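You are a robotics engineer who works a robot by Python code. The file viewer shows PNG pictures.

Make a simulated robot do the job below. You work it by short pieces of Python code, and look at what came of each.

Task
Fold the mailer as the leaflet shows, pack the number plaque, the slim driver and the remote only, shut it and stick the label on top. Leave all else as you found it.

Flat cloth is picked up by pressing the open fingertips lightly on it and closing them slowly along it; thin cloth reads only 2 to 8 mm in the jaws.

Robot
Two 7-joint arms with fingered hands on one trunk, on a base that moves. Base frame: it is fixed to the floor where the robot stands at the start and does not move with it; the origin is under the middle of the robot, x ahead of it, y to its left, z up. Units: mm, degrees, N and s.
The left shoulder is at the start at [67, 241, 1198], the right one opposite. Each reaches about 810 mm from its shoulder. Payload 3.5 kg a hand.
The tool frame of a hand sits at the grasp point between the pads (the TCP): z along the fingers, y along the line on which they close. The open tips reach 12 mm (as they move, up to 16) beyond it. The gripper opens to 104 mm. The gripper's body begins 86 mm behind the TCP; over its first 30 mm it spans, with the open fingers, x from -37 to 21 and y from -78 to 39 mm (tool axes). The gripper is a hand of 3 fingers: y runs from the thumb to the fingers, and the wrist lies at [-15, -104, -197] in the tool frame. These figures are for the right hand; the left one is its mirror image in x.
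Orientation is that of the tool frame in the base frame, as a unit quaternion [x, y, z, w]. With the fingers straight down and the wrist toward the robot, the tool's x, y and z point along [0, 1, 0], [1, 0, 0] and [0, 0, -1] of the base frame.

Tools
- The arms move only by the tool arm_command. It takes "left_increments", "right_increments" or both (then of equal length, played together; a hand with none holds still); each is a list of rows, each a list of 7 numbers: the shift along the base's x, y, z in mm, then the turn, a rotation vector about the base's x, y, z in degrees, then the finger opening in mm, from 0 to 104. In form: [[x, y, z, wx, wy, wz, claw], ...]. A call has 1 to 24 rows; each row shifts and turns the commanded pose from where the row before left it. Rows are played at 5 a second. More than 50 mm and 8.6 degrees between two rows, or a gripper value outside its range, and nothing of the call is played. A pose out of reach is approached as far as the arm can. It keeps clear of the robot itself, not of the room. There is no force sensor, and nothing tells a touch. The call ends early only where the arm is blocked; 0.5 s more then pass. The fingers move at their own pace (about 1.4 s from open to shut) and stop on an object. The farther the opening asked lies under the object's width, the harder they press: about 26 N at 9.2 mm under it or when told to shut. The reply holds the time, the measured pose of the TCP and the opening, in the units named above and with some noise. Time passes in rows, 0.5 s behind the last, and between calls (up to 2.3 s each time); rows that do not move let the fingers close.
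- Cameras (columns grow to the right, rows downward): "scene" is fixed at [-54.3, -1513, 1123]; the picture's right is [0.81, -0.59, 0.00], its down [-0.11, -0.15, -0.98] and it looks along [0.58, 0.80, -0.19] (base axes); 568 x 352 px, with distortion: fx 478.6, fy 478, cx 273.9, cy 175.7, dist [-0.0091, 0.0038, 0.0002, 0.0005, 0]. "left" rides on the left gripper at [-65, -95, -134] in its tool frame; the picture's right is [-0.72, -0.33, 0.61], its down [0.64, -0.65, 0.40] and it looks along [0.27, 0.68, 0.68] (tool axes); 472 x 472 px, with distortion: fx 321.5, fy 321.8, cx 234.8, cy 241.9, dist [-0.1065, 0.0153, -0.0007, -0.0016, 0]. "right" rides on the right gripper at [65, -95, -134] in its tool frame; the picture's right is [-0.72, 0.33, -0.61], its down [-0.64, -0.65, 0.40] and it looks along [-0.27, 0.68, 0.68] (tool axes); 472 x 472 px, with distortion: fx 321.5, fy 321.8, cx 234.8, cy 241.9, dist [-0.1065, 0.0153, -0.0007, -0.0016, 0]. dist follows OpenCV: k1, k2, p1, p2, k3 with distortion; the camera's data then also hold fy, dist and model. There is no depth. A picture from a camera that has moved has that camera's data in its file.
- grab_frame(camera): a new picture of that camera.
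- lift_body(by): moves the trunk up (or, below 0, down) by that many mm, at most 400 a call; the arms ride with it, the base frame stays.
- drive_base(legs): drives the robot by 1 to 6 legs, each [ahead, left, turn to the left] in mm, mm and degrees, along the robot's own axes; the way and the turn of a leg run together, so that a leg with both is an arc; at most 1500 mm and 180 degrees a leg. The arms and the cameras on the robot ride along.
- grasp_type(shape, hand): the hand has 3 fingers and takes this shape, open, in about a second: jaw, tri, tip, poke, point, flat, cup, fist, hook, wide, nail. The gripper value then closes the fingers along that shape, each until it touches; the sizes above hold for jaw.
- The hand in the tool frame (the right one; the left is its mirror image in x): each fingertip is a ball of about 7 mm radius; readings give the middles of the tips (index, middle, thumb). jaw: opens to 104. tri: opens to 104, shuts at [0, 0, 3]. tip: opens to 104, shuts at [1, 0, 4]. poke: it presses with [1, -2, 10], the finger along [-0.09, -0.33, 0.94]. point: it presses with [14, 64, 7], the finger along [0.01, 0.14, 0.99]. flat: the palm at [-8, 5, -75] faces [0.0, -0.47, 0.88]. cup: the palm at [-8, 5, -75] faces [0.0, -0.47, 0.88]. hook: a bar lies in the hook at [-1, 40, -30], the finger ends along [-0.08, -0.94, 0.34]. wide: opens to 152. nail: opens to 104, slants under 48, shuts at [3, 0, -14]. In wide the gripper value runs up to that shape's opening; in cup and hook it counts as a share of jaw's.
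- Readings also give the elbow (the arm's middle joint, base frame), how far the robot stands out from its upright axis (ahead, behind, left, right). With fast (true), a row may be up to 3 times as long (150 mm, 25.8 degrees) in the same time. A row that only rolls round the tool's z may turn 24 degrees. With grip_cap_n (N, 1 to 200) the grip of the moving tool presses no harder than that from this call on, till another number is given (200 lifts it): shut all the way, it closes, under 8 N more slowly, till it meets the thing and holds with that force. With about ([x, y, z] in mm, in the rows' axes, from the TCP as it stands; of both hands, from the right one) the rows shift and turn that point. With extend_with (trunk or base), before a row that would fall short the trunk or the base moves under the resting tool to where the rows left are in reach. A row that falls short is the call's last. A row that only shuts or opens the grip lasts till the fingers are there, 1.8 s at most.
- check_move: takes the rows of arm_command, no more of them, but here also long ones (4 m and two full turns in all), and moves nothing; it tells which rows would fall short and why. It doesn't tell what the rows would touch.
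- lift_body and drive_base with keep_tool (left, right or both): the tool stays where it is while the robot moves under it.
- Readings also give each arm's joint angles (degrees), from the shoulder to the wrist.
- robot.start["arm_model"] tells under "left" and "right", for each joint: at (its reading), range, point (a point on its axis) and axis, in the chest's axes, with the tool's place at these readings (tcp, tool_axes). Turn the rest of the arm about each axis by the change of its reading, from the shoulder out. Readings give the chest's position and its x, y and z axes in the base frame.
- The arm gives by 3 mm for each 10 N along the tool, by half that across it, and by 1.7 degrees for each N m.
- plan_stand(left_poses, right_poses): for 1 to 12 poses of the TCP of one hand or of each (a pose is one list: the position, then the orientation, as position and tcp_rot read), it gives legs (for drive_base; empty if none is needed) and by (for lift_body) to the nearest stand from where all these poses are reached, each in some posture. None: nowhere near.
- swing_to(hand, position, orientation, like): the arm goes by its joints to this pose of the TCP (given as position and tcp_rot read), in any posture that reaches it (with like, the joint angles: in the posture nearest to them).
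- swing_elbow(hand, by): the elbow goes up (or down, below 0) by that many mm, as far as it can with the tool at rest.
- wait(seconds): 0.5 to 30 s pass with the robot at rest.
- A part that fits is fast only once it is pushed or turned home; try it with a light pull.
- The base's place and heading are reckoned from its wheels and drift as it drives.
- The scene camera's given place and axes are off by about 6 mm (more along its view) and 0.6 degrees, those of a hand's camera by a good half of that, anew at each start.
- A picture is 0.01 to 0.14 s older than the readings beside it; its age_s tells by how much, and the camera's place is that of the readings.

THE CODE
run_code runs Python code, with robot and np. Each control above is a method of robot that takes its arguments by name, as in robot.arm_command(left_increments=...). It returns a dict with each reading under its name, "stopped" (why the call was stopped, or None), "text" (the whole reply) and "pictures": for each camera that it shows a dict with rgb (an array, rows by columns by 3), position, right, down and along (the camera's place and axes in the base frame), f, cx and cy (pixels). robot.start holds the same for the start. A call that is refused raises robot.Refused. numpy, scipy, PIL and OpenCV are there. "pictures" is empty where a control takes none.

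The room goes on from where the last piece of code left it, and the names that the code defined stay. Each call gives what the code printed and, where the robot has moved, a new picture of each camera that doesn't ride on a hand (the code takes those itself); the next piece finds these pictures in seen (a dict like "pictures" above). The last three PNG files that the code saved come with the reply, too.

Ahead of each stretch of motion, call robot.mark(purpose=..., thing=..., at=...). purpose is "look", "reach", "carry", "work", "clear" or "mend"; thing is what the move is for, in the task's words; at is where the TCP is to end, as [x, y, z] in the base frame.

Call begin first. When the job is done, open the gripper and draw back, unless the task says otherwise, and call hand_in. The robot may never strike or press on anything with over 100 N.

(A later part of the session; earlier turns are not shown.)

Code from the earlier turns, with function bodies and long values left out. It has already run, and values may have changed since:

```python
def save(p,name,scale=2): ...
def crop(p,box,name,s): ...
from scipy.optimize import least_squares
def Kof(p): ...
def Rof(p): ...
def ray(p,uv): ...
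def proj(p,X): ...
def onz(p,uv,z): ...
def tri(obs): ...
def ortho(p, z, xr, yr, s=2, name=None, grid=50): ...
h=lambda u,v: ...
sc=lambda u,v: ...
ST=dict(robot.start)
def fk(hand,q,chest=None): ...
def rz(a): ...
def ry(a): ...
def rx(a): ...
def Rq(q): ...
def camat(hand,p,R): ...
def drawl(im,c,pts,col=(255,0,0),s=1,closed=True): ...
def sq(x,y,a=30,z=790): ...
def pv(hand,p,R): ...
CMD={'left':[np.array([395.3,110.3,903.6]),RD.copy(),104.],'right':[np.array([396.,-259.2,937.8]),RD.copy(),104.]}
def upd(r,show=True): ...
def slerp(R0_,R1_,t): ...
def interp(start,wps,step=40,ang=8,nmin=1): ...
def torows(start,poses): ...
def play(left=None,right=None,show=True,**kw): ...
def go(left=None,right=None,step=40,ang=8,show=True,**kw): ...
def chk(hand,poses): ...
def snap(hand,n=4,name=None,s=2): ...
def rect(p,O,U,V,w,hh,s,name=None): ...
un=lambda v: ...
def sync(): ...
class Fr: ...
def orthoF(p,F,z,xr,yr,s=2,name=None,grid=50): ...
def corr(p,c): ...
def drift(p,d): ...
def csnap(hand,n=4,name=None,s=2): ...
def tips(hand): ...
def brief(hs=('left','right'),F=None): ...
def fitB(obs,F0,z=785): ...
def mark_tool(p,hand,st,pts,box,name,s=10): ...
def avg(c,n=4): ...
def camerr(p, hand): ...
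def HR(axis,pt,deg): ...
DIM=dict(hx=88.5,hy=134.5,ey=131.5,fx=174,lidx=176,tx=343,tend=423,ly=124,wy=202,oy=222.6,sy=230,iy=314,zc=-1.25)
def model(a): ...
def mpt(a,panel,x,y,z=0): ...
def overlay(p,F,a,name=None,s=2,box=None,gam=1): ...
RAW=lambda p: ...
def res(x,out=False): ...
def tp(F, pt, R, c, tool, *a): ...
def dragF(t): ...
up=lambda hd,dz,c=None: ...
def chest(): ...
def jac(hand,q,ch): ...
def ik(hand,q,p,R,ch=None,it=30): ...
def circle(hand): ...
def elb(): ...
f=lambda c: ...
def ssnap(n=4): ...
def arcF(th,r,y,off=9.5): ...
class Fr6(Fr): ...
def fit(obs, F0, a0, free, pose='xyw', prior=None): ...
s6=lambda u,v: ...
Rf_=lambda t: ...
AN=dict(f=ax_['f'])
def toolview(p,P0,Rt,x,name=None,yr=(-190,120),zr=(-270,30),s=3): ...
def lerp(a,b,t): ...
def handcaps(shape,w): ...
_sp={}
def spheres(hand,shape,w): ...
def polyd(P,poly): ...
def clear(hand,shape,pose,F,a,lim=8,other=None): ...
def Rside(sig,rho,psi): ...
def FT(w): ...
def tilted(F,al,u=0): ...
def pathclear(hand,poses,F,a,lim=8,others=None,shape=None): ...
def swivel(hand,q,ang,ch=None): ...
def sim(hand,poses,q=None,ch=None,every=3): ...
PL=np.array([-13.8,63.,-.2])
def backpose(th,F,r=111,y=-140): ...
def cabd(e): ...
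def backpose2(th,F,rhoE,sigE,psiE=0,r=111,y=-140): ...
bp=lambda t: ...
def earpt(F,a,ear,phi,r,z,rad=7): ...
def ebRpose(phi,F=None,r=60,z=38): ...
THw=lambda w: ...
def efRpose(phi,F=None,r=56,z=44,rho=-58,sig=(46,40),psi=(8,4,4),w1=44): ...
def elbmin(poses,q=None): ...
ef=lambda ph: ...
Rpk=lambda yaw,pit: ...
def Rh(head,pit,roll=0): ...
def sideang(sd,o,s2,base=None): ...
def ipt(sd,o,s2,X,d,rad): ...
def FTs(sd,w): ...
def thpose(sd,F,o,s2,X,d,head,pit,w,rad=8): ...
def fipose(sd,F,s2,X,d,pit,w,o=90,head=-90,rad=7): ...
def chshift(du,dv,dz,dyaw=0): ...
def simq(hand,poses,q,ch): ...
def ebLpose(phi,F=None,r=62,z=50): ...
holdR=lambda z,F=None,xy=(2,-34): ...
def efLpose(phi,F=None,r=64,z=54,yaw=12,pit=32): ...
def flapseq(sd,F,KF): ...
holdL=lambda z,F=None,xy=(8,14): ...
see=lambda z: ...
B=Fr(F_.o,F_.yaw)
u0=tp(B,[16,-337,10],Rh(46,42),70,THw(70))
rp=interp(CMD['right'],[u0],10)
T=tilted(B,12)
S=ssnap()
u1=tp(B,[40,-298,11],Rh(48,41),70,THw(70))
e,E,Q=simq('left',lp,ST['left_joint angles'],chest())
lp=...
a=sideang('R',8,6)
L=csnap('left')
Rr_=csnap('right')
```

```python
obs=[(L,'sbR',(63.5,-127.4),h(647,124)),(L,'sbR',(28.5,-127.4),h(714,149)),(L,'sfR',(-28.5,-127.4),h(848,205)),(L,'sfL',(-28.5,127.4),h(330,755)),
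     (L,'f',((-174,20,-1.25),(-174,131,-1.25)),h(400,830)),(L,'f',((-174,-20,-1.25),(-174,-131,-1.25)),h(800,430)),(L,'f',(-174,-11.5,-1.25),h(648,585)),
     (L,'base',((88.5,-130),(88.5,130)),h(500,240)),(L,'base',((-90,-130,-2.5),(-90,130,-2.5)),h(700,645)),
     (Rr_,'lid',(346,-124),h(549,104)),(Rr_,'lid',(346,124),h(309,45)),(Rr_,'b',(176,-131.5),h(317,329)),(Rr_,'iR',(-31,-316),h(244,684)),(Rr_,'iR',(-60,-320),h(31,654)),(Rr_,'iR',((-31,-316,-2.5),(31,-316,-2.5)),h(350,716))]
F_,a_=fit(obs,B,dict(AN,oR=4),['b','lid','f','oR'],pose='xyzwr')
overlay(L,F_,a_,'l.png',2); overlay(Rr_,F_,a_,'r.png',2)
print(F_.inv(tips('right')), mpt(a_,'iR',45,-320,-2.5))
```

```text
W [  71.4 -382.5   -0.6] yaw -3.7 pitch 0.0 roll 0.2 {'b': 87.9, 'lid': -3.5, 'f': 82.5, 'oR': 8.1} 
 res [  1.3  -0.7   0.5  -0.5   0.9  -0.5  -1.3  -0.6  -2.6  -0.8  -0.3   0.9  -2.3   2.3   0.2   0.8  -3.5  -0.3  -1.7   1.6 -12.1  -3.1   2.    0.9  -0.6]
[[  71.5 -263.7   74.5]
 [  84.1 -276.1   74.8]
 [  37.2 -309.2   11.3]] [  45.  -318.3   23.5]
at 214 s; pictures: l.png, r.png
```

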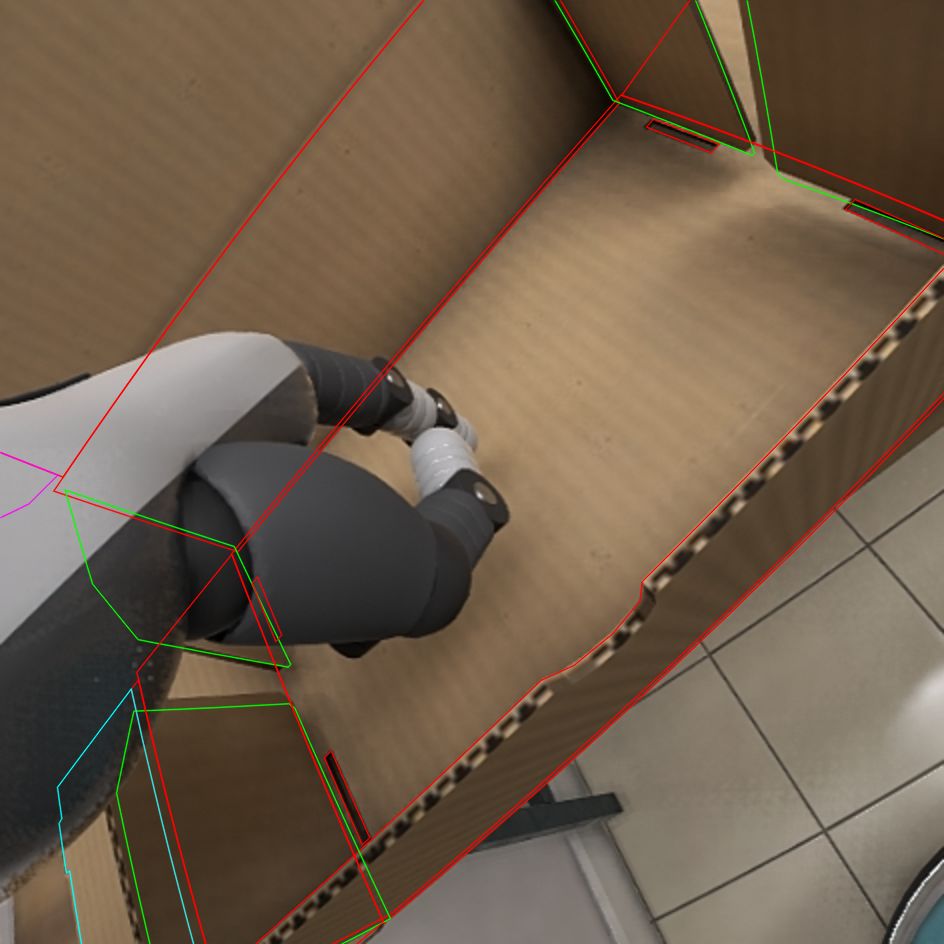

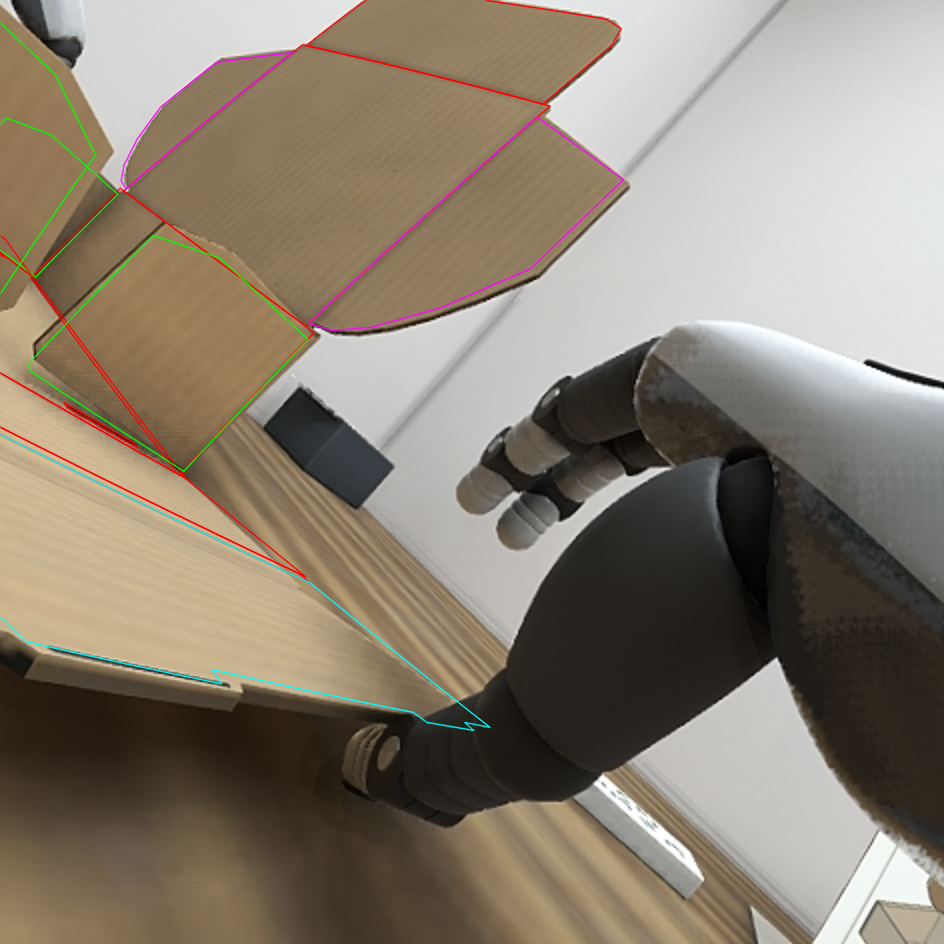

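```python
B=Fr([F_.o[0],F_.o[1],782.5],F_.yaw); AN.update(b=88,lid=-3,f=83); DIM.update(iy=316)
robot.mark(purpose='work',thing='mailer right side wall',at=list(map(float,thpose('R',B,20,18,33,62,-54,36,60)[0])))
lp=interp(CMD['left'],[holdL(8)+(16,),holdL(-4.5)+(7,)])
rp=[tuple(CMD['right'])]*len(lp)+[thpose('R',B,*k) for k in [(9,7,38,72,-49,40,70),(12,10,37,66,-51,38,66),(16,14,35,63,-52,37,62),(20,18,33,62,-54,36,58)]]
print([B.inv(p[0]+p[1]@THw(p[2])).round() for p in rp])
r=play(left=lp,right=rp,show=False); elb(); brief(F=B)
a=sideang('R',20,18)
L=csnap('left'); Rr_=csnap('right'); S=ssnap(); overlay(L,B,a,'l.png',2); overlay(Rr_,B,a,'r.png',2); overlay(S,B,a,'s.png',4,box=(130,120,330,260))
```

```text
[array([  37., -307.,   11.]), array([  37., -307.,   11.]), array([  37., -307.,   11.]), array([  37., -307.,   11.]), array([  38., -301.,   25.]), array([  37., -292.,   35.]), array([  35., -285.,   49.]), array([  33., -278.,   63.])]
elbows W [-254.7 -143.1  145.8] [-191.9 -756.8  172.5]
left cmd [-51.9  36.4   4.1] err [3.3 2.1 8.6] w 0.0 tips [[12.1, 15.7, 6.9], [-47.7, 49.2, 70.3], [-18.0, 18.1, 36.7]] tool [[-13.9, 63.5, -0.3], [10.2, -6.3, -57.4], [-16.1, 30.6, -27.0]]
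right cmd [  44.4 -262.7   95. ] err [ 0.6 -2.2  0.3] w 62.7 tips [[54.5, -241.3, 121.6], [68.1, -251.4, 121.7], [31.2, -282.9, 58.7]] tool [[6.2, 35.8, 4.5], [-10.7, 35.8, 4.3], [0.5, -42.9, 3.2]]
at 217 s; pictures: scene, l.png, r.png, s.png
```

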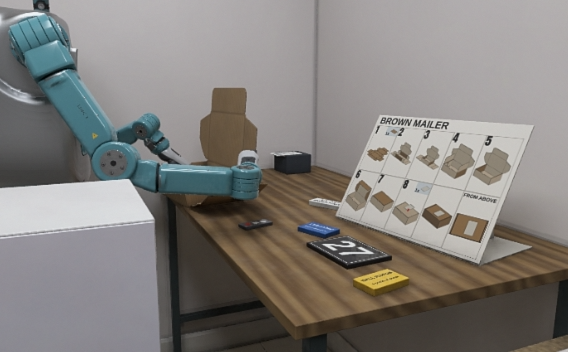

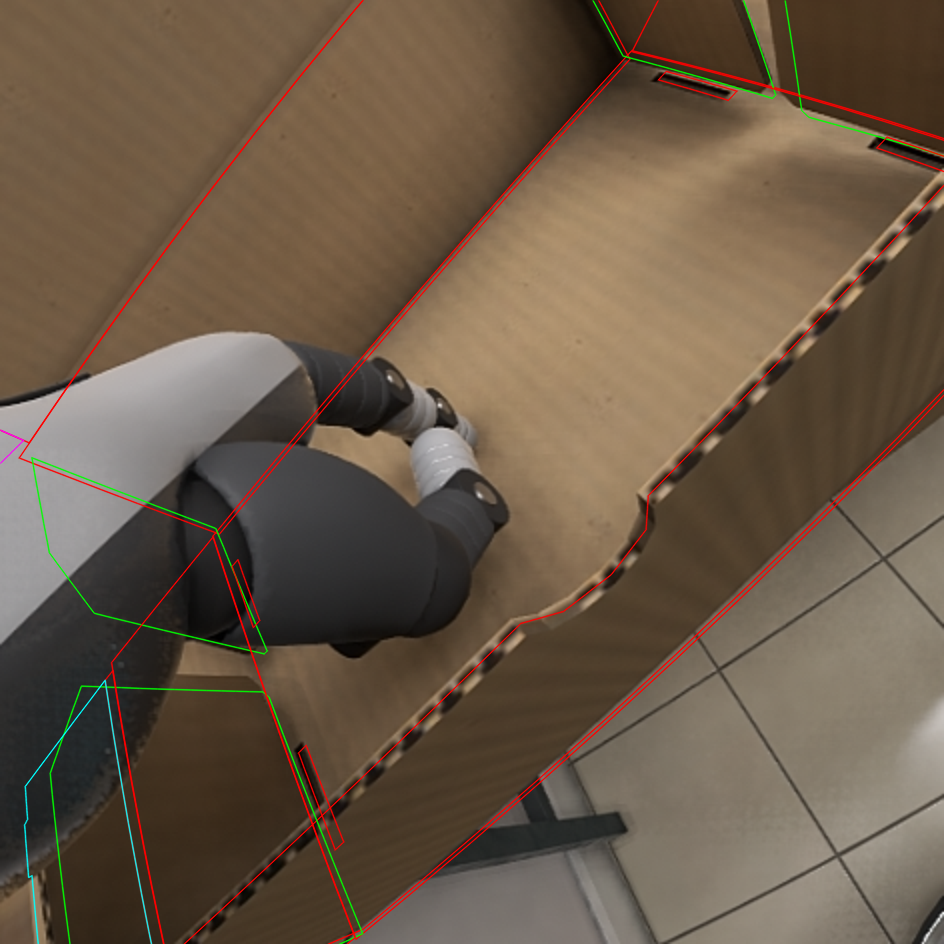

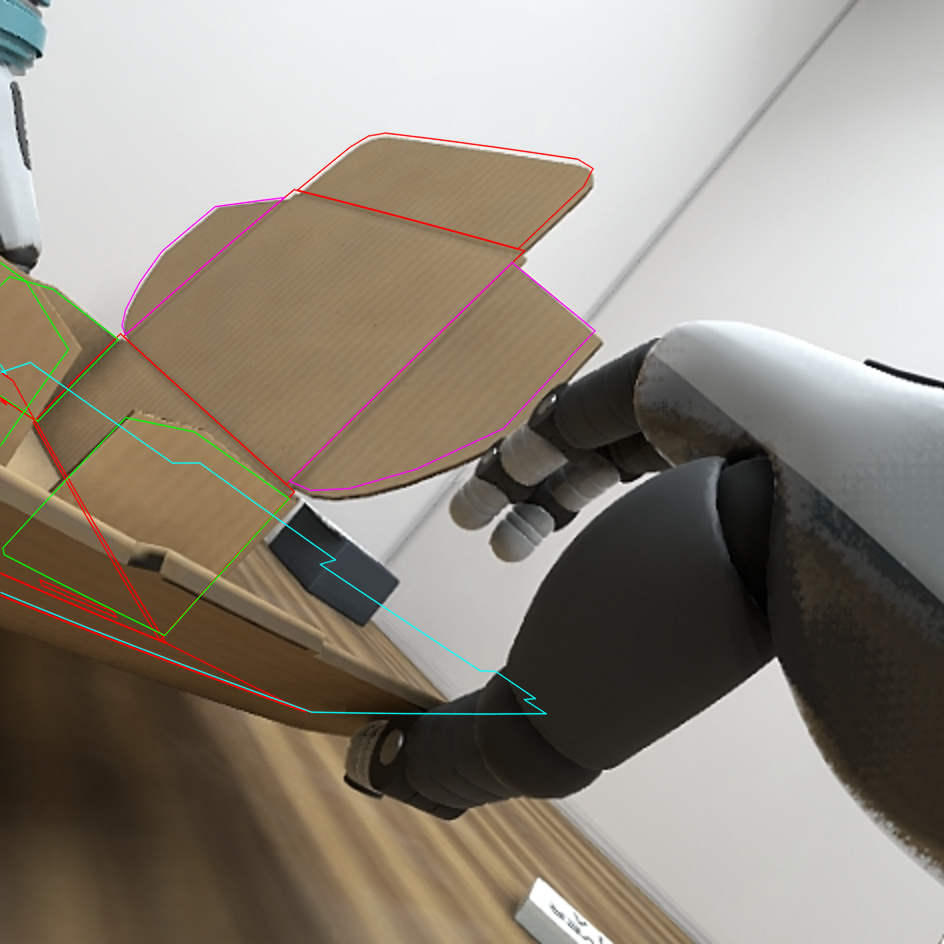

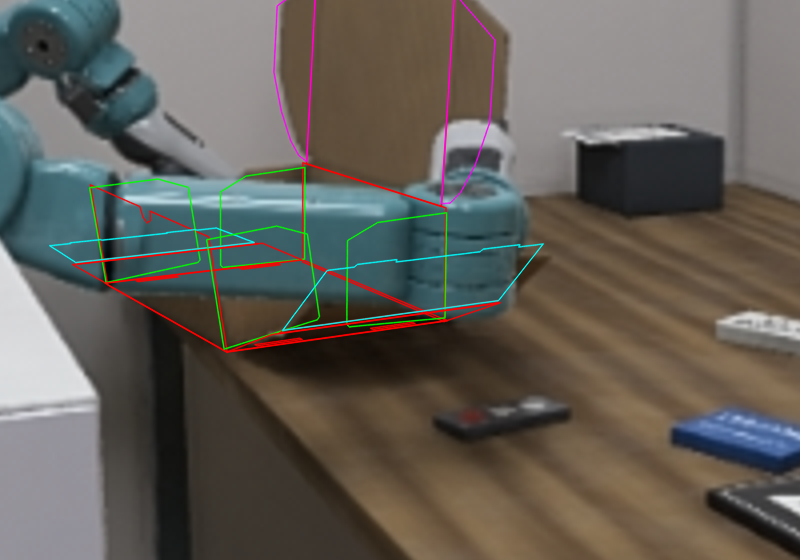

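```python
obs=[(Rr_,'iR',(-28.5,-320),h(322,634)),(Rr_,'iR',(-60,-320),h(165,548)),(Rr_,'iR',((-31,-316,-2.5),(31,-316,-2.5)),h(400,692)),(S,'iR',(80,-316),(130+549/4,120+259/4),2),(Rr_,'iR',((-80,-316,-2.5),(-61,-316,-2.5)),h(30,505))]
def fitside(obs,F,o0,s0,sd='R'):
    def f(v):
        M=model(sideang(sd,*v)); r=[]
        for ob in obs:
            p,pan,xy,uv=ob[:4]; T=M[pan][0]; w=ob[4] if len(ob)>4 else 1
            P=lambda q:F.p((T@np.array([q[0],q[1],q[2] if len(q)>2 else 0,1.]))[:3])
            if np.ndim(xy)==1: r+=list((proj(p,P(xy))-uv)*w)
            else: n=un(np.cross(P(xy[0])-p['position'],P(xy[1])-p['position'])); r+=[n@ray(p,uv)*p['f']*w]
        return np.array(r)
    s=least_squares(f,[o0,s0],loss='soft_l1',f_scale=2); print(s.x,f(s.x)); return s.x
v=fitside(obs,B,20,10)
a=sideang('R',*v); overlay(Rr_,B,a,'r.png',2); overlay(S,B,a,'s.png',4,box=(130,120,330,260))
T=model(a)['iR'][0]; print('thumb in panel',(B.inv(tips('right')[2])-T[:3,3])@T[:3,:3])
```

```text
[16.9 17.8] [ 3.2 -0.3 -0.3 -2.4 -1.4 -2.1 -1.5 -2.5]
thumb in panel [  31.2 -295.    -8.3]
at 217 s; pictures: r.png, s.png
```

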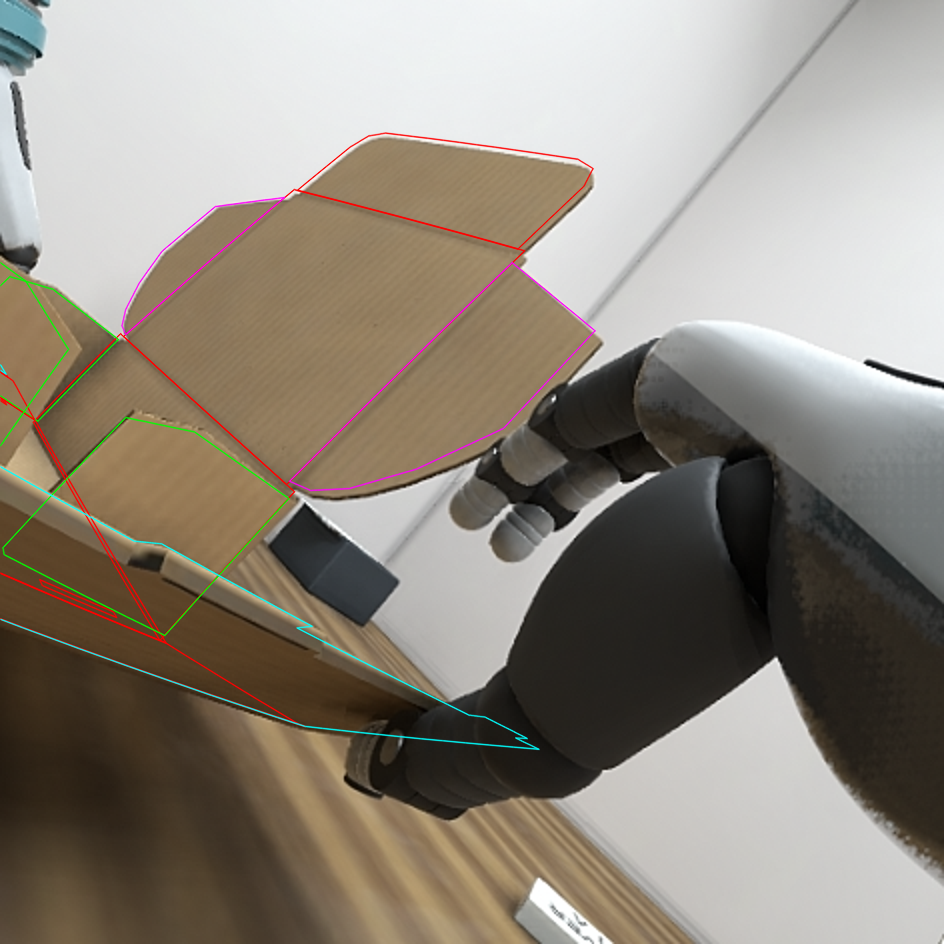

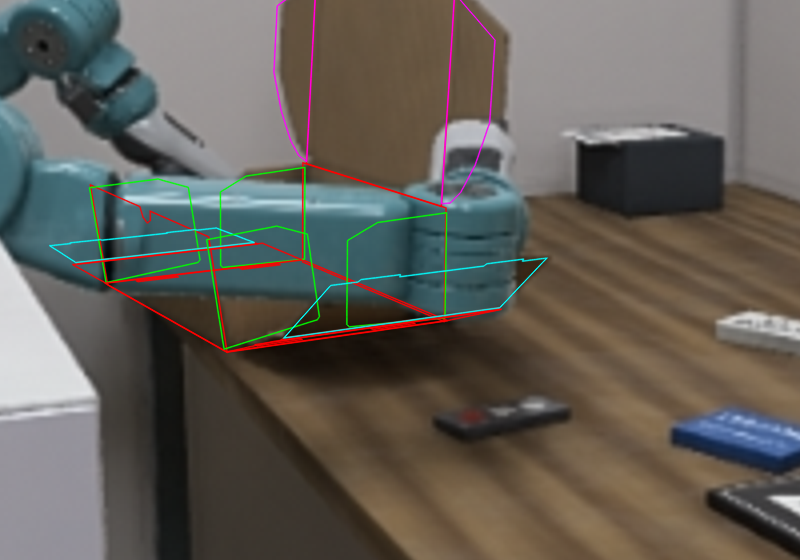

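```python
_hc=handcaps; THO={}
def spheres(hand,shape,w):
    wt=THO.get(hand); k=(hand,shape,round(w),wt)
    if k not in _sp:
        C=_hc(shape,w)
        if wt is not None and shape=='jaw': C=[c for c in C if not c[0].startswith('th')]+[c for c in _hc(shape,wt) if c[0].startswith('th')]
        N=[];P=[];Rr=[]
        for n,a,b,r0,r1 in C:
            a=np.array(a,float); b=np.array(b,float); m=max(1,int(np.linalg.norm(b-a)/5))
            for t in np.linspace(0,1,m+1): N.append(n); P.append(lerp(a,b,t)); Rr.append(r0+(r1-r0)*t)
        P=np.array(P)
        if hand=='left': P[:,0]*=-1
        _sp[k]=(N,P,np.array(Rr))
    return _sp[k]
def thpose(sd,F,o,s2,X,d,head,pit,roll,w,wt=70,rad=7.5):
    s=1 if sd=='L' else -1
    return tp(F,ipt(sd,o,s2,X,d,rad),Rh(s*head,pit,-s*roll),w,THw(wt))
def fipose(sd,F,s2,X,d,pit,roll,w,o=90,head=-90,rad=7,wf=None):
    s=1 if sd=='L' else -1
    return tp(F,ipt(sd,o,s2,X,d,rad),Rh(s*head,pit,-s*roll),w,FTs(sd,w if wf is None else wf))
THO['right']=70
K1=[(25,28,27,62,-56,35,3,58),(33,38,21,61,-59,34,7,58),(41,50,14,60,-62,35,12,58),(50,62,7,58,-66,37,18,58),(60,62,0,57,-71,41,25,52),(70,62,-7,55,-76,46,33,46),(80,62,-14,51,-82,52,41,38),(90,62,-20,46,-87,58,48,30),(90,70,-25,39,-90,68,54,30)]
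P1=[(thpose('R',B,*k),sideang('R',k[0],k[1])) for k in K1]
P1+=[(fipose('R',B,80,27,75,82,54,30),sideang('R',90,80)),(fipose('R',B,90,27,74,96,54,30),sideang('R',90,90))]
o=('left','point',CMD['left'])
for p,a in P1:
    T=model(a)['iR'][0]; ft=(B.inv(p[0]+p[1]@FT(p[2]))-T[:3,3])@T[:3,:3]
    print([round(a[k]) for k in('oR','s1R')],round(p[2]),B.inv(p[0]).round(),'fing',ft.round(),clear('right','jaw',p,B,a,4,o))
q=sim('right',[p for p,a in P1],every=2)
```

```text
[25, 14] 58 [  41. -247.  122.] fing [  58. -323.   56.] {'th2-iR': 0, 'th1-iR': 4}
[33, 19] 58 [  37. -225.  144.] fing [  54. -342.   41.] {'th2-iR': 0}
[41, 25] 58 [  32. -197.  160.] fing [  52. -353.   19.] {'th2-iR': 0}
[50, 31] 58 [  28. -164.  165.] fing [  50. -354.   -4.] {'th2-iR': 0}
[60, 31] 52 [  25. -140.  167.] fing [  47. -347.  -10.] {'th2-iR': 0}
[70, 31] 46 [  21. -115.  163.] fing [  44. -337.  -14.] {'th2-iR': 0}
[80, 31] 38 [ 17. -93. 153.] fing [  38. -326.  -14.] {'th2-iR': 0}
[90, 31] 30 [ 13. -73. 140.] fing [  32. -315.  -14.] {'th2-iR': 0}
[90, 35] 30 [ 10. -74. 127.] fing [  29. -305.  -11.] {'th2-iR': 0, 'mid2-iR': 2, 'ix2-iR': 2}
[90, 40] 30 [  8. -69. 116.] fing [  27. -305.  -10.] {'ix2-iR': 0, 'mid2-iR': 1, 'th2-iR': 1}
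[90, 45] 30 [  8. -66. 105.] fing [  27. -304.  -10.] {'ix2-iR': 0, 'mid2-iR': 1, 'th2-iR': 4}
r 1 e0.0 q [ 25  12  10  77  99 -76 -78] sw 9 elb [-211 -742  162] wr [  61 -807  167]
r 3 e0.0 q [ 22   9   4  90  91 -69 -58] sw 9 elb [-225 -726  153] wr [  50 -748  201]
r 5 e0.0 q [ 24  10  -6  97  75 -67 -35] sw 12 elb [-217 -723  155] wr [  48 -694  238]
r 7 e0.0 q [ 27   8 -16 101  57 -71 -16] sw 14 elb [-201 -712  161] wr [  46 -632  265]
r 9 e0.0 q [ 33   8 -30 104  33 -81  -3] sw 20 elb [-175 -702  174] wr [  31 -560  301]
r 10 e0.0 q [ 38   5 -39 102  21 -88  -1] sw 23 elb [-156 -686  185] wr [  23 -510  309]
at 217 s; pictures: none, as the robot has not moved
```

```python
K1=[(22,24,29,63,-55,35,2,58),(27,30,26,62,-57,34,4,58),(33,38,21,61,-59,33,7,58),(39,47,16,60,-61,32,11,58),(45,56,11,59,-64,32,15,58),(52,62,6,58,-67,33,19,58),(60,62,0,57,-71,36,25,52),(68,62,-6,55,-75,40,31,46),(76,62,-12,53,-80,45,38,40),(83,62,-16,50,-83,50,43,35),(90,62,-20,47,-87,55,48,30)]
ps=[thpose('R',B,*k) for k in K1]
robot.mark(purpose='work',thing='mailer right side wall',at=list(map(float,ps[-1][0])))
r=play(right=ps,show=False); elb(); brief(F=B)
a=sideang('R',90,62)
L=csnap('left'); Rr_=csnap('right'); S=ssnap(); overlay(L,B,a,'l.png',2); overlay(Rr_,B,a,'r.png',2); overlay(S,B,a,'s.png',4,box=(130,100,330,250))
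```

```text
elbows W [-252.2 -142.9  144.3] [-196.4 -746.5  169.4]
left cmd [-51.9  36.4   4.1] err [3.6 1.7 8.5] w 0.0 tips [[12.4, 15.3, 6.8], [-47.3, 48.8, 70.2], [-17.7, 17.7, 36.6]] tool [[-13.9, 63.5, -0.3], [10.2, -6.3, -57.4], [-16.1, 30.6, -27.0]]
right cmd [ 13.1 -73.2 141.9] err [-0.2 -0.9  0.4] w 32.4 tips [[23.3, -60.5, 150.3], [37.8, -66.8, 145.5], [2.1, -80.6, 137.0]] tool [[5.5, 18.0, 1.5], [-9.9, 24.1, 2.2], [0.4, -13.7, 0.3]]
at 219 s; pictures: scene, l.png, r.png, s.png
```

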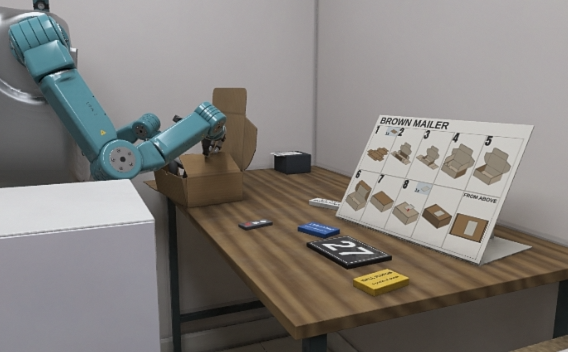

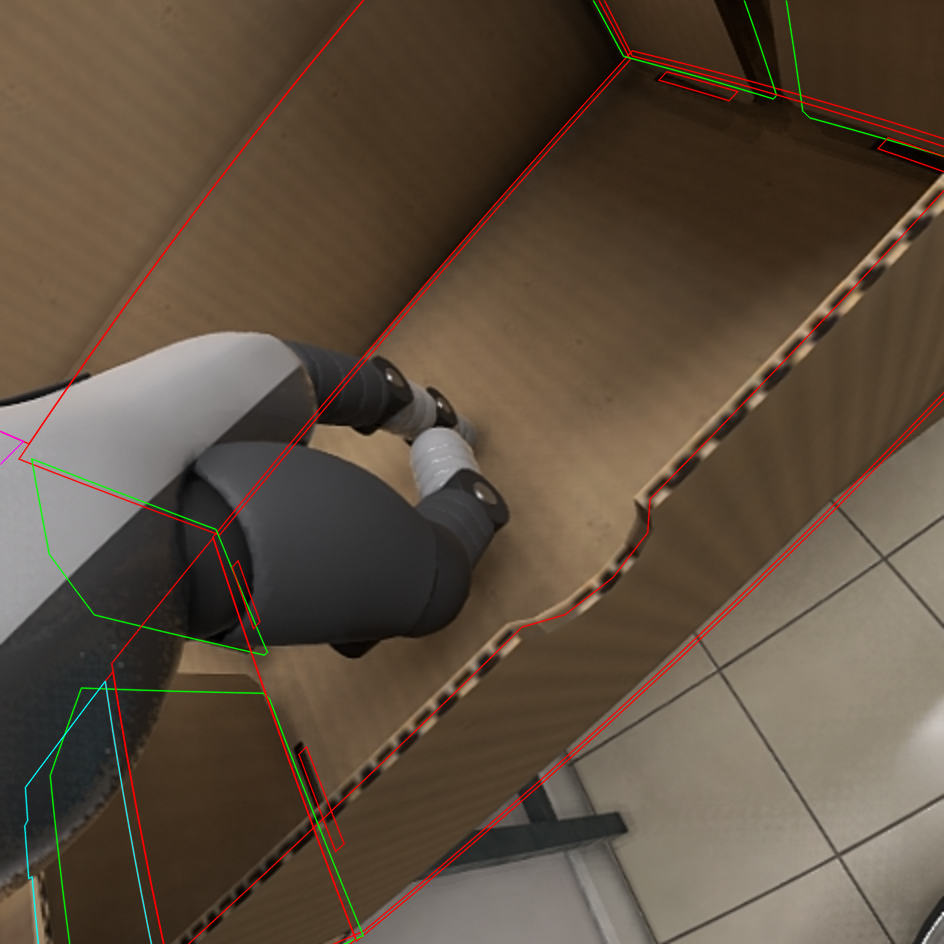

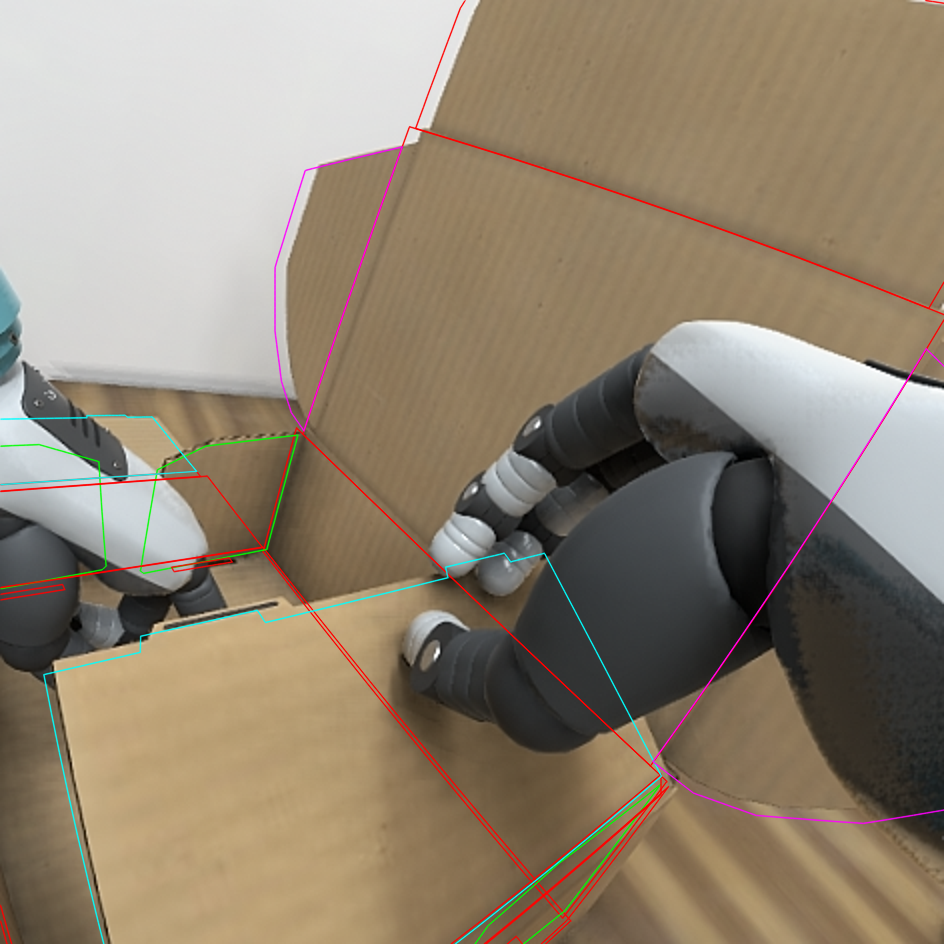

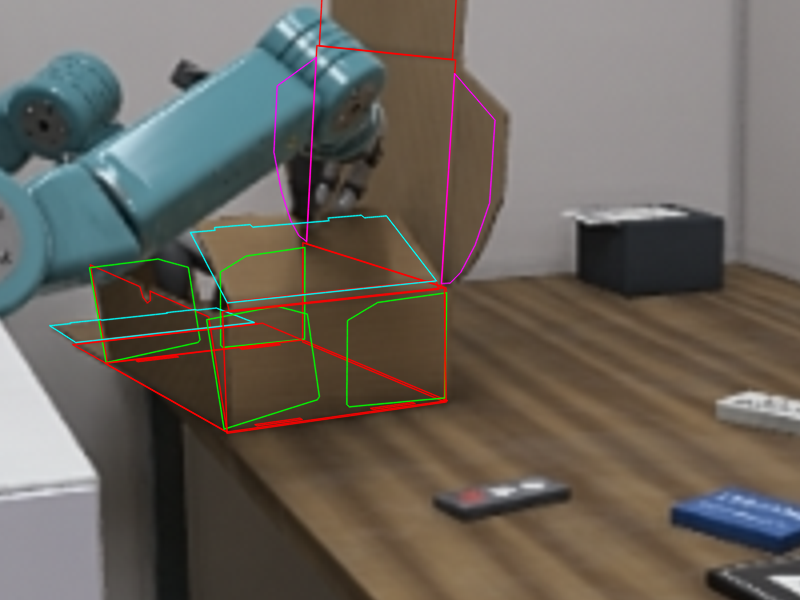

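```python
obs=[(Rr_,'iR',(-80,-316,-2.5),h(54,661)),(Rr_,'iR',(-29,-320,-2.5),h(282,597)),(Rr_,'iR',((-80,-316,-2.5),(-83,-230,-2.5)),h(106,940)),(Rr_,'oR',(88,-222.6,-2.5),h(676,790))]
v=fitside(obs,B,90,60); a=sideang('R',*v); T=model(a)['iR'][0]; print((B.inv(tips('right'))-T[:3,3])@T[:3,:3])
THO.pop('right',None)
K2=[(64,27,78,63,50,34),(72,26,72,74,48,38),(82,24,68,87,42,44),(90,22,66,97,32,54),(92,20,66,98,21,66),(93,18,66,97,10,78),(94,16,66,93,0,86),(96,15,66,85,0,86),(98,14,66,77,0,86)]
P2=[(fipose('R',B,*k),sideang('R',90,k[0])) for k in K2]
for p,a in P2: print([round(a[k]) for k in('oR','s1R')],round(p[2]),B.inv(p[0]).round(),'th',B.inv(p[0]+p[1]@THw(p[2])).round(),clear('right','jaw',p,B,a,5,('left','point',CMD['left'])))
ps=interp(CMD['right'],[p for p,a in P2],30,8.4); print(len(ps))
q=sim('right',ps,every=3)
```

```text
[89.8 58.2] [-2.   1.3  0.3 -1.7  0.8 -0.8  1.1]
[[  23.3 -320.2  -12. ]
 [  37.8 -312.3  -11.3]
 [   2.1 -296.1  -11.5]]
[90, 32] 34 [  7. -78. 132.] th [-12. -91. 122.] {'th2-iR': -1, 'mid2-iR': 0, 'ix2-iR': 1}
[90, 36] 38 [  5. -80. 122.] th [-15. -97. 114.] {'ix2-iR': 0, 'mid2-iR': 1, 'th2-iR': 1}
[90, 41] 44 [  3. -83. 113.] th [ -17. -106.  108.] {'ix2-iR': 0, 'mid2-iR': 1, 'th2-iR': 4}
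[90, 45] 54 [  2. -90. 107.] th [ -17. -120.  108.] {'ix2-iR': 0, 'mid2-iR': 1}
[90, 46] 66 [  3. -99. 106.] th [ -11. -137.  109.] {'ix2-iR': 0, 'mid2-iR': 1}
[90, 46] 78 [   8. -107.  106.] th [  -1. -153.  108.] {'ix2-iR': 0, 'mid2-iR': 1}
[90, 47] 86 [  14. -112.  102.] th [  14. -164.  101.] {'ix2-iR': 1, 'mid2-iR': 1}
[90, 48] 86 [  12. -113.   92.] th [  13. -163.   85.] {'ix2-iR': 1, 'mid2-iR': 1}
[90, 49] 86 [  11. -112.   83.] th [  11. -161.   68.] {'ix2-iR': 1, 'mid2-iR': 1}
15
r 2 e0.0 q [ 35  17 -31 103  51 -72  -7] sw 29 elb [-171 -750  186] wr [  43 -602  289]
r 5 e0.0 q [ 44  16 -41 100  46 -81 -13] sw 36 elb [-136 -742  209] wr [  51 -560  310]
r 8 e0.0 q [ 50  16 -44  93  55 -85 -29] sw 40 elb [-114 -740  230] wr [  78 -556  316]
r 11 e0.0 q [ 54  16 -44  82  67 -87 -50] sw 41 elb [-101 -737  245] wr [ 118 -575  309]
r 14 e0.0 q [ 48  16 -36  72  82 -83 -71] sw 36 elb [-118 -744  227] wr [ 138 -633  252]
at 219 s; pictures: none, as the robot has not moved
```

```python
P2=[fipose('R',B,61,27,71,56,50,34,rad=10)]+[fipose('R',B,*k) for k in [(67,26,68,64,49,37),(74,25,67,74,47,40),(82,24,66,86,42,45),(90,22,64,97,32,54),(92,20,64,98,21,66),(93,18,64,97,10,78),(94,16,64,93,0,86),(96,15,65,85,0,86),(98,14,66,77,0,86)]]
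ps=interp(CMD['right'],P2,30,8.5); print(len(ps),[round(p[2]) for p in ps])
robot.mark(purpose='work',thing='mailer right inner panel',at=list(map(float,ps[-1][0])))
r=play(right=ps,show=False); elb(); brief(F=B)
a=sideang('R',90,98)
L=csnap('left'); Rr_=csnap('right'); S=ssnap(); overlay(L,B,a,'l.png',2); overlay(Rr_,B,a,'r.png',2); overlay(S,B,a,'s.png',4,box=(130,100,330,250))
```

```text
16 [34, 37, 38, 40, 42, 45, 50, 54, 60, 66, 72, 78, 82, 86, 86, 86]
elbows W [-253.  -143.7  145.5] [-117.9 -742.8  225.7]
left cmd [-51.9  36.4   4.1] err [2.9 0.9 7.5] w 0.0 tips [[11.6, 14.6, 5.7], [-47.9, 48.2, 69.2], [-18.4, 17.0, 35.6]] tool [[-13.9, 63.5, -0.3], [10.2, -6.3, -57.4], [-16.1, 30.6, -27.0]]
right cmd [  11.5 -111.9   82.9] err [0.3 0.  0.4] w 87.7 tips [[6.9, -62.6, 91.1], [23.4, -58.9, 91.5], [11.1, -161.1, 68.9]] tool [[5.1, 49.7, 3.9], [-11.4, 53.5, 4.4], [0.5, -51.2, 2.6]]
at 223 s; pictures: scene, l.png, r.png, s.png
```

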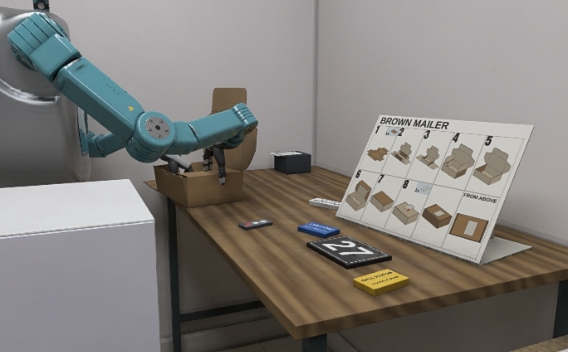

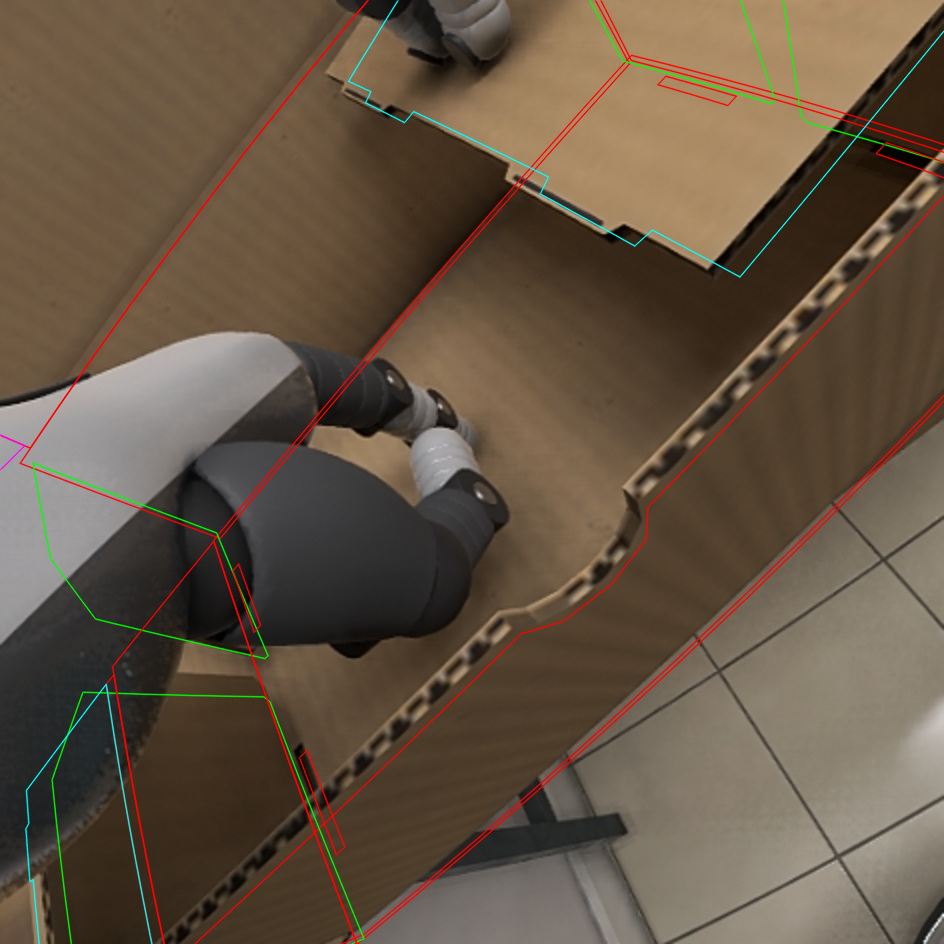

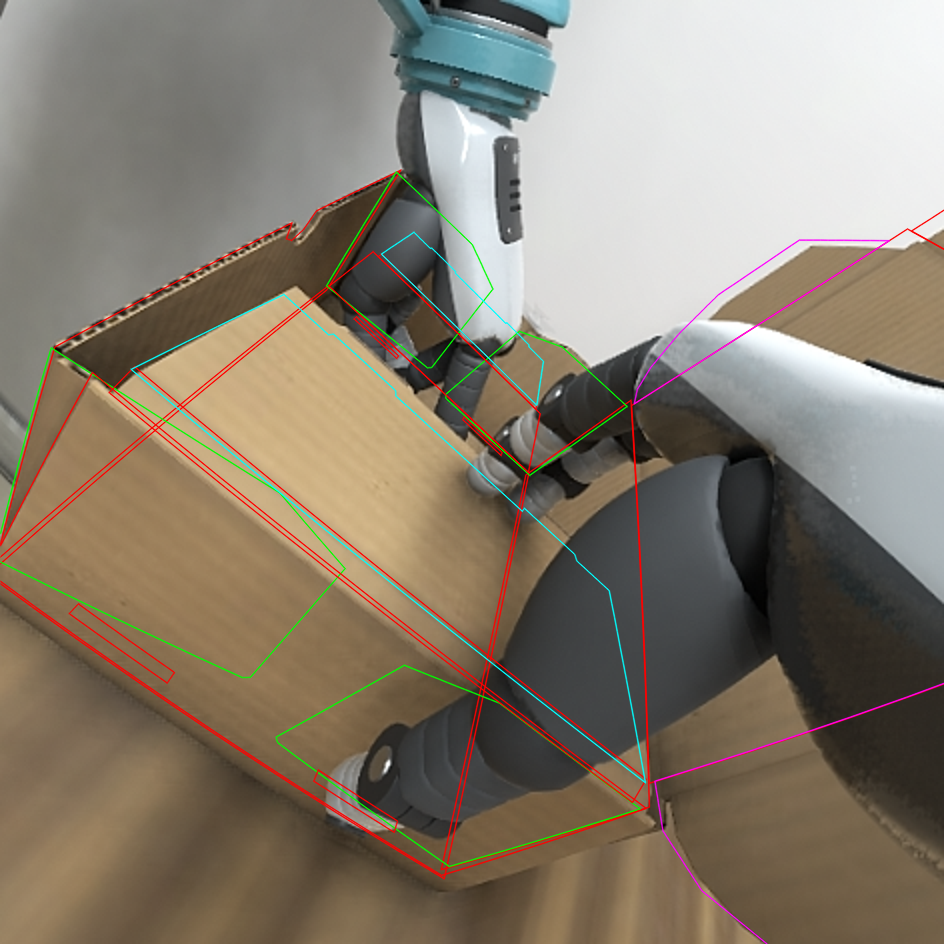

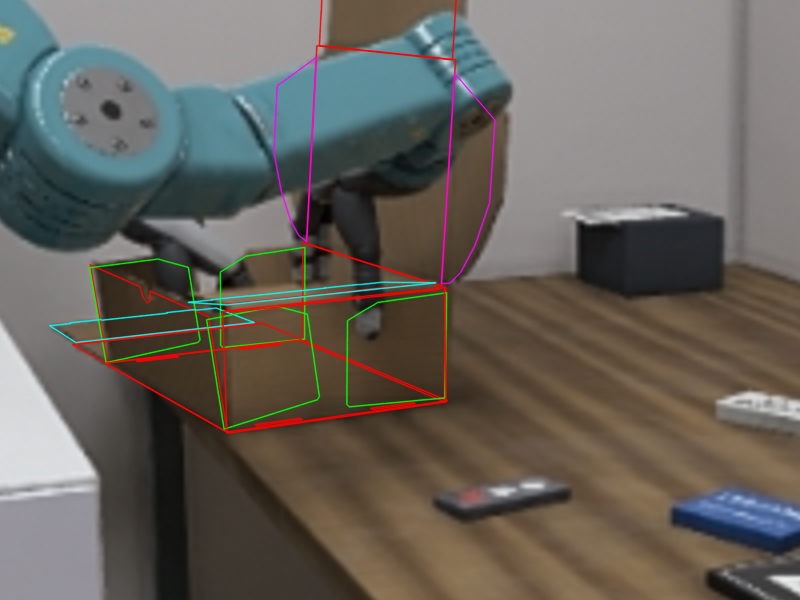

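```python
obs=[(Rr_,'iR',(-80,-316,-2.5),h(298,287)),(Rr_,'oR',(88,-222.6,-2.5),h(655,828)),(Rr_,'oR',(-88,-222.6,-2.5),h(90,380)),(Rr_,'base',(89,-135.5,-2),h(443,887)),(Rr_,'f',(-174,-131.5,-1.2),h(54,348)),(Rr_,'f',(-174,131.5,-1.2),h(399,172)),
     (L,'iR',(-80,-316,-2.5),h(709,267)),(L,'iR',(80,-316,-2.5),h(327,73)),(L,'f',(-174,-11.5,-1.25),h(628,490)),(L,'sfL',(-28.5,127.4),h(300,746)),(L,'base',((-90,-130,-2.5),(-90,130,-2.5)),h(700,634))]
F_,a_=fit(obs,B,sideang('R',90,98),['oR','s2R','f'],pose='xyw')
r=play(right=[(CMD['right'][0],CMD['right'][1],w) for w in (76,66,56,52)],show=False); brief(F=B)
```

```text
W [  74.1 -382.6    0. ] yaw -4.1 pitch 0.0 roll 0.0 {'oR': 91.0, 's2R': 46.9, 'f': 84.0} 
 res [ 0.2  0.6 -2.8 -5.   2.6 -0.7 -0.1  0.7  4.2  2.1  3.4  1.5  0.  -1.3  3.7 -0.4  2.1  2.   0.  -1.2  1.9]
left cmd [-51.9  36.4   4.1] err [3.1 0.8 7.6] w 0.0 tips [[10.5, 14.5, 5.6], [-47.7, 47.9, 69.3], [-18.1, 16.9, 35.6]] tool [[-14.2, 62.2, -0.1], [10.2, -6.3, -57.4], [-16.1, 30.6, -27.0]]
right cmd [  11.5 -111.9   82.9] err [ 0.1 -1.4  0.3] w 48.5 tips [[5.7, -82.4, 86.2], [22.9, -81.2, 86.1], [11.4, -143.0, 72.9]] tool [[6.1, 30.7, 4.1], [-11.0, 32.0, 4.5], [-0.1, -31.2, 3.3]]
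at 226 s; pictures: scene
```

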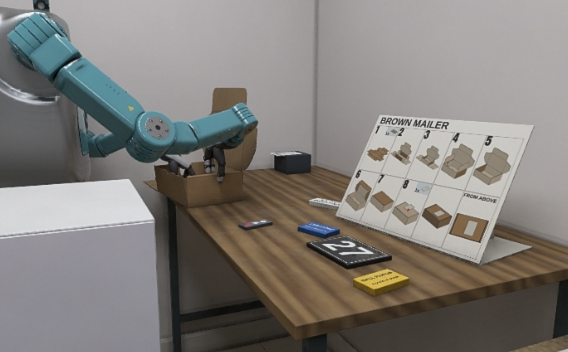

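```python
B=Fr([F_.o[0],F_.o[1],782.5],F_.yaw); AN.update(f=84,b=86)
def rollpose(sd,F,s2,X,d,pit,dw=1.5,Yt=143.2):
    c=ipt(sd,90,s2,X,d,7); w=(Yt-abs(c[1]))/np.sin(np.radians(pit))-15
    p=fipose(sd,F,s2,X,d,pit,0,w); return (p[0],p[1],max(w+dw,0))
K3=[(112,12,48,78),(122,11,50,80),(132,10,52,82),(142,9,54,84),(151,8,56,86),(160,7,58,88)]
ps=[rollpose('R',B,*k) for k in K3]
print(B.inv(CMD['right'][0]).round(),[(B.inv(p[0]).round().tolist(),round(p[2],1)) for p in ps])
for k,p in zip(K3,ps): print(clear('right','jaw',p,B,sideang('R',90,k[0]),4,('left','point',CMD['left'])))
r=play(right=ps,show=False); elb(); brief(F=B)
a=sideang('R',90,160)
L=csnap('left'); Rr_=csnap('right'); overlay(L,B,a,'l.png',2); overlay(Rr_,B,a,'r.png',2)
```

```text
[  10. -111.   83.] [([9.0, -112.0, 78.0], np.float64(50.3)), ([9.0, -112.0, 69.0], np.float64(49.4)), ([7.0, -113.0, 61.0], np.float64(46.7)), ([7.0, -115.0, 52.0], np.float64(42.2)), ([6.0, -118.0, 45.0], np.float64(36.9)), ([5.0, -121.0, 39.0], np.float64(30.1))]
{'th2-oR': 0, 'ix2-iR': 1, 'mid2-iR': 1}
{'th2-oR': 0, 'ix2-iR': 1, 'mid2-iR': 1}
{'th2-oR': 0, 'ix2-iR': 1, 'mid2-iR': 1}
{'th2-oR': 0, 'ix2-iR': 1, 'mid2-iR': 1}
{'th2-oR': 0, 'ix2-iR': 1, 'mid2-iR': 1}
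{'th2-oR': 0, 'mid2-iR': 1, 'ix2-iR': 1}
elbows W [-253.  -143.7  145.5] [-118.3 -740.4  224.1]
left cmd [-54.8  36.5   4.1] err [3.1 0.9 7.6] w 0.0 tips [[8.8, 14.6, 5.9], [-50.7, 48.2, 69.3], [-20.8, 17.4, 35.6]] tool [[-14.7, 63.2, -0.5], [10.2, -6.3, -57.4], [-16.1, 30.6, -27.0]]
right cmd [   4.5 -121.    39.2] err [3.1 0.3 1.5] w 34.6 tips [[0.9, -99.5, 38.3], [19.4, -96.7, 39.0], [7.9, -141.7, 38.0]] tool [[6.8, 21.1, 3.1], [-11.7, 24.0, 2.6], [-0.4, -21.0, 1.9]]
at 229 s; pictures: scene, l.png, r.png
```

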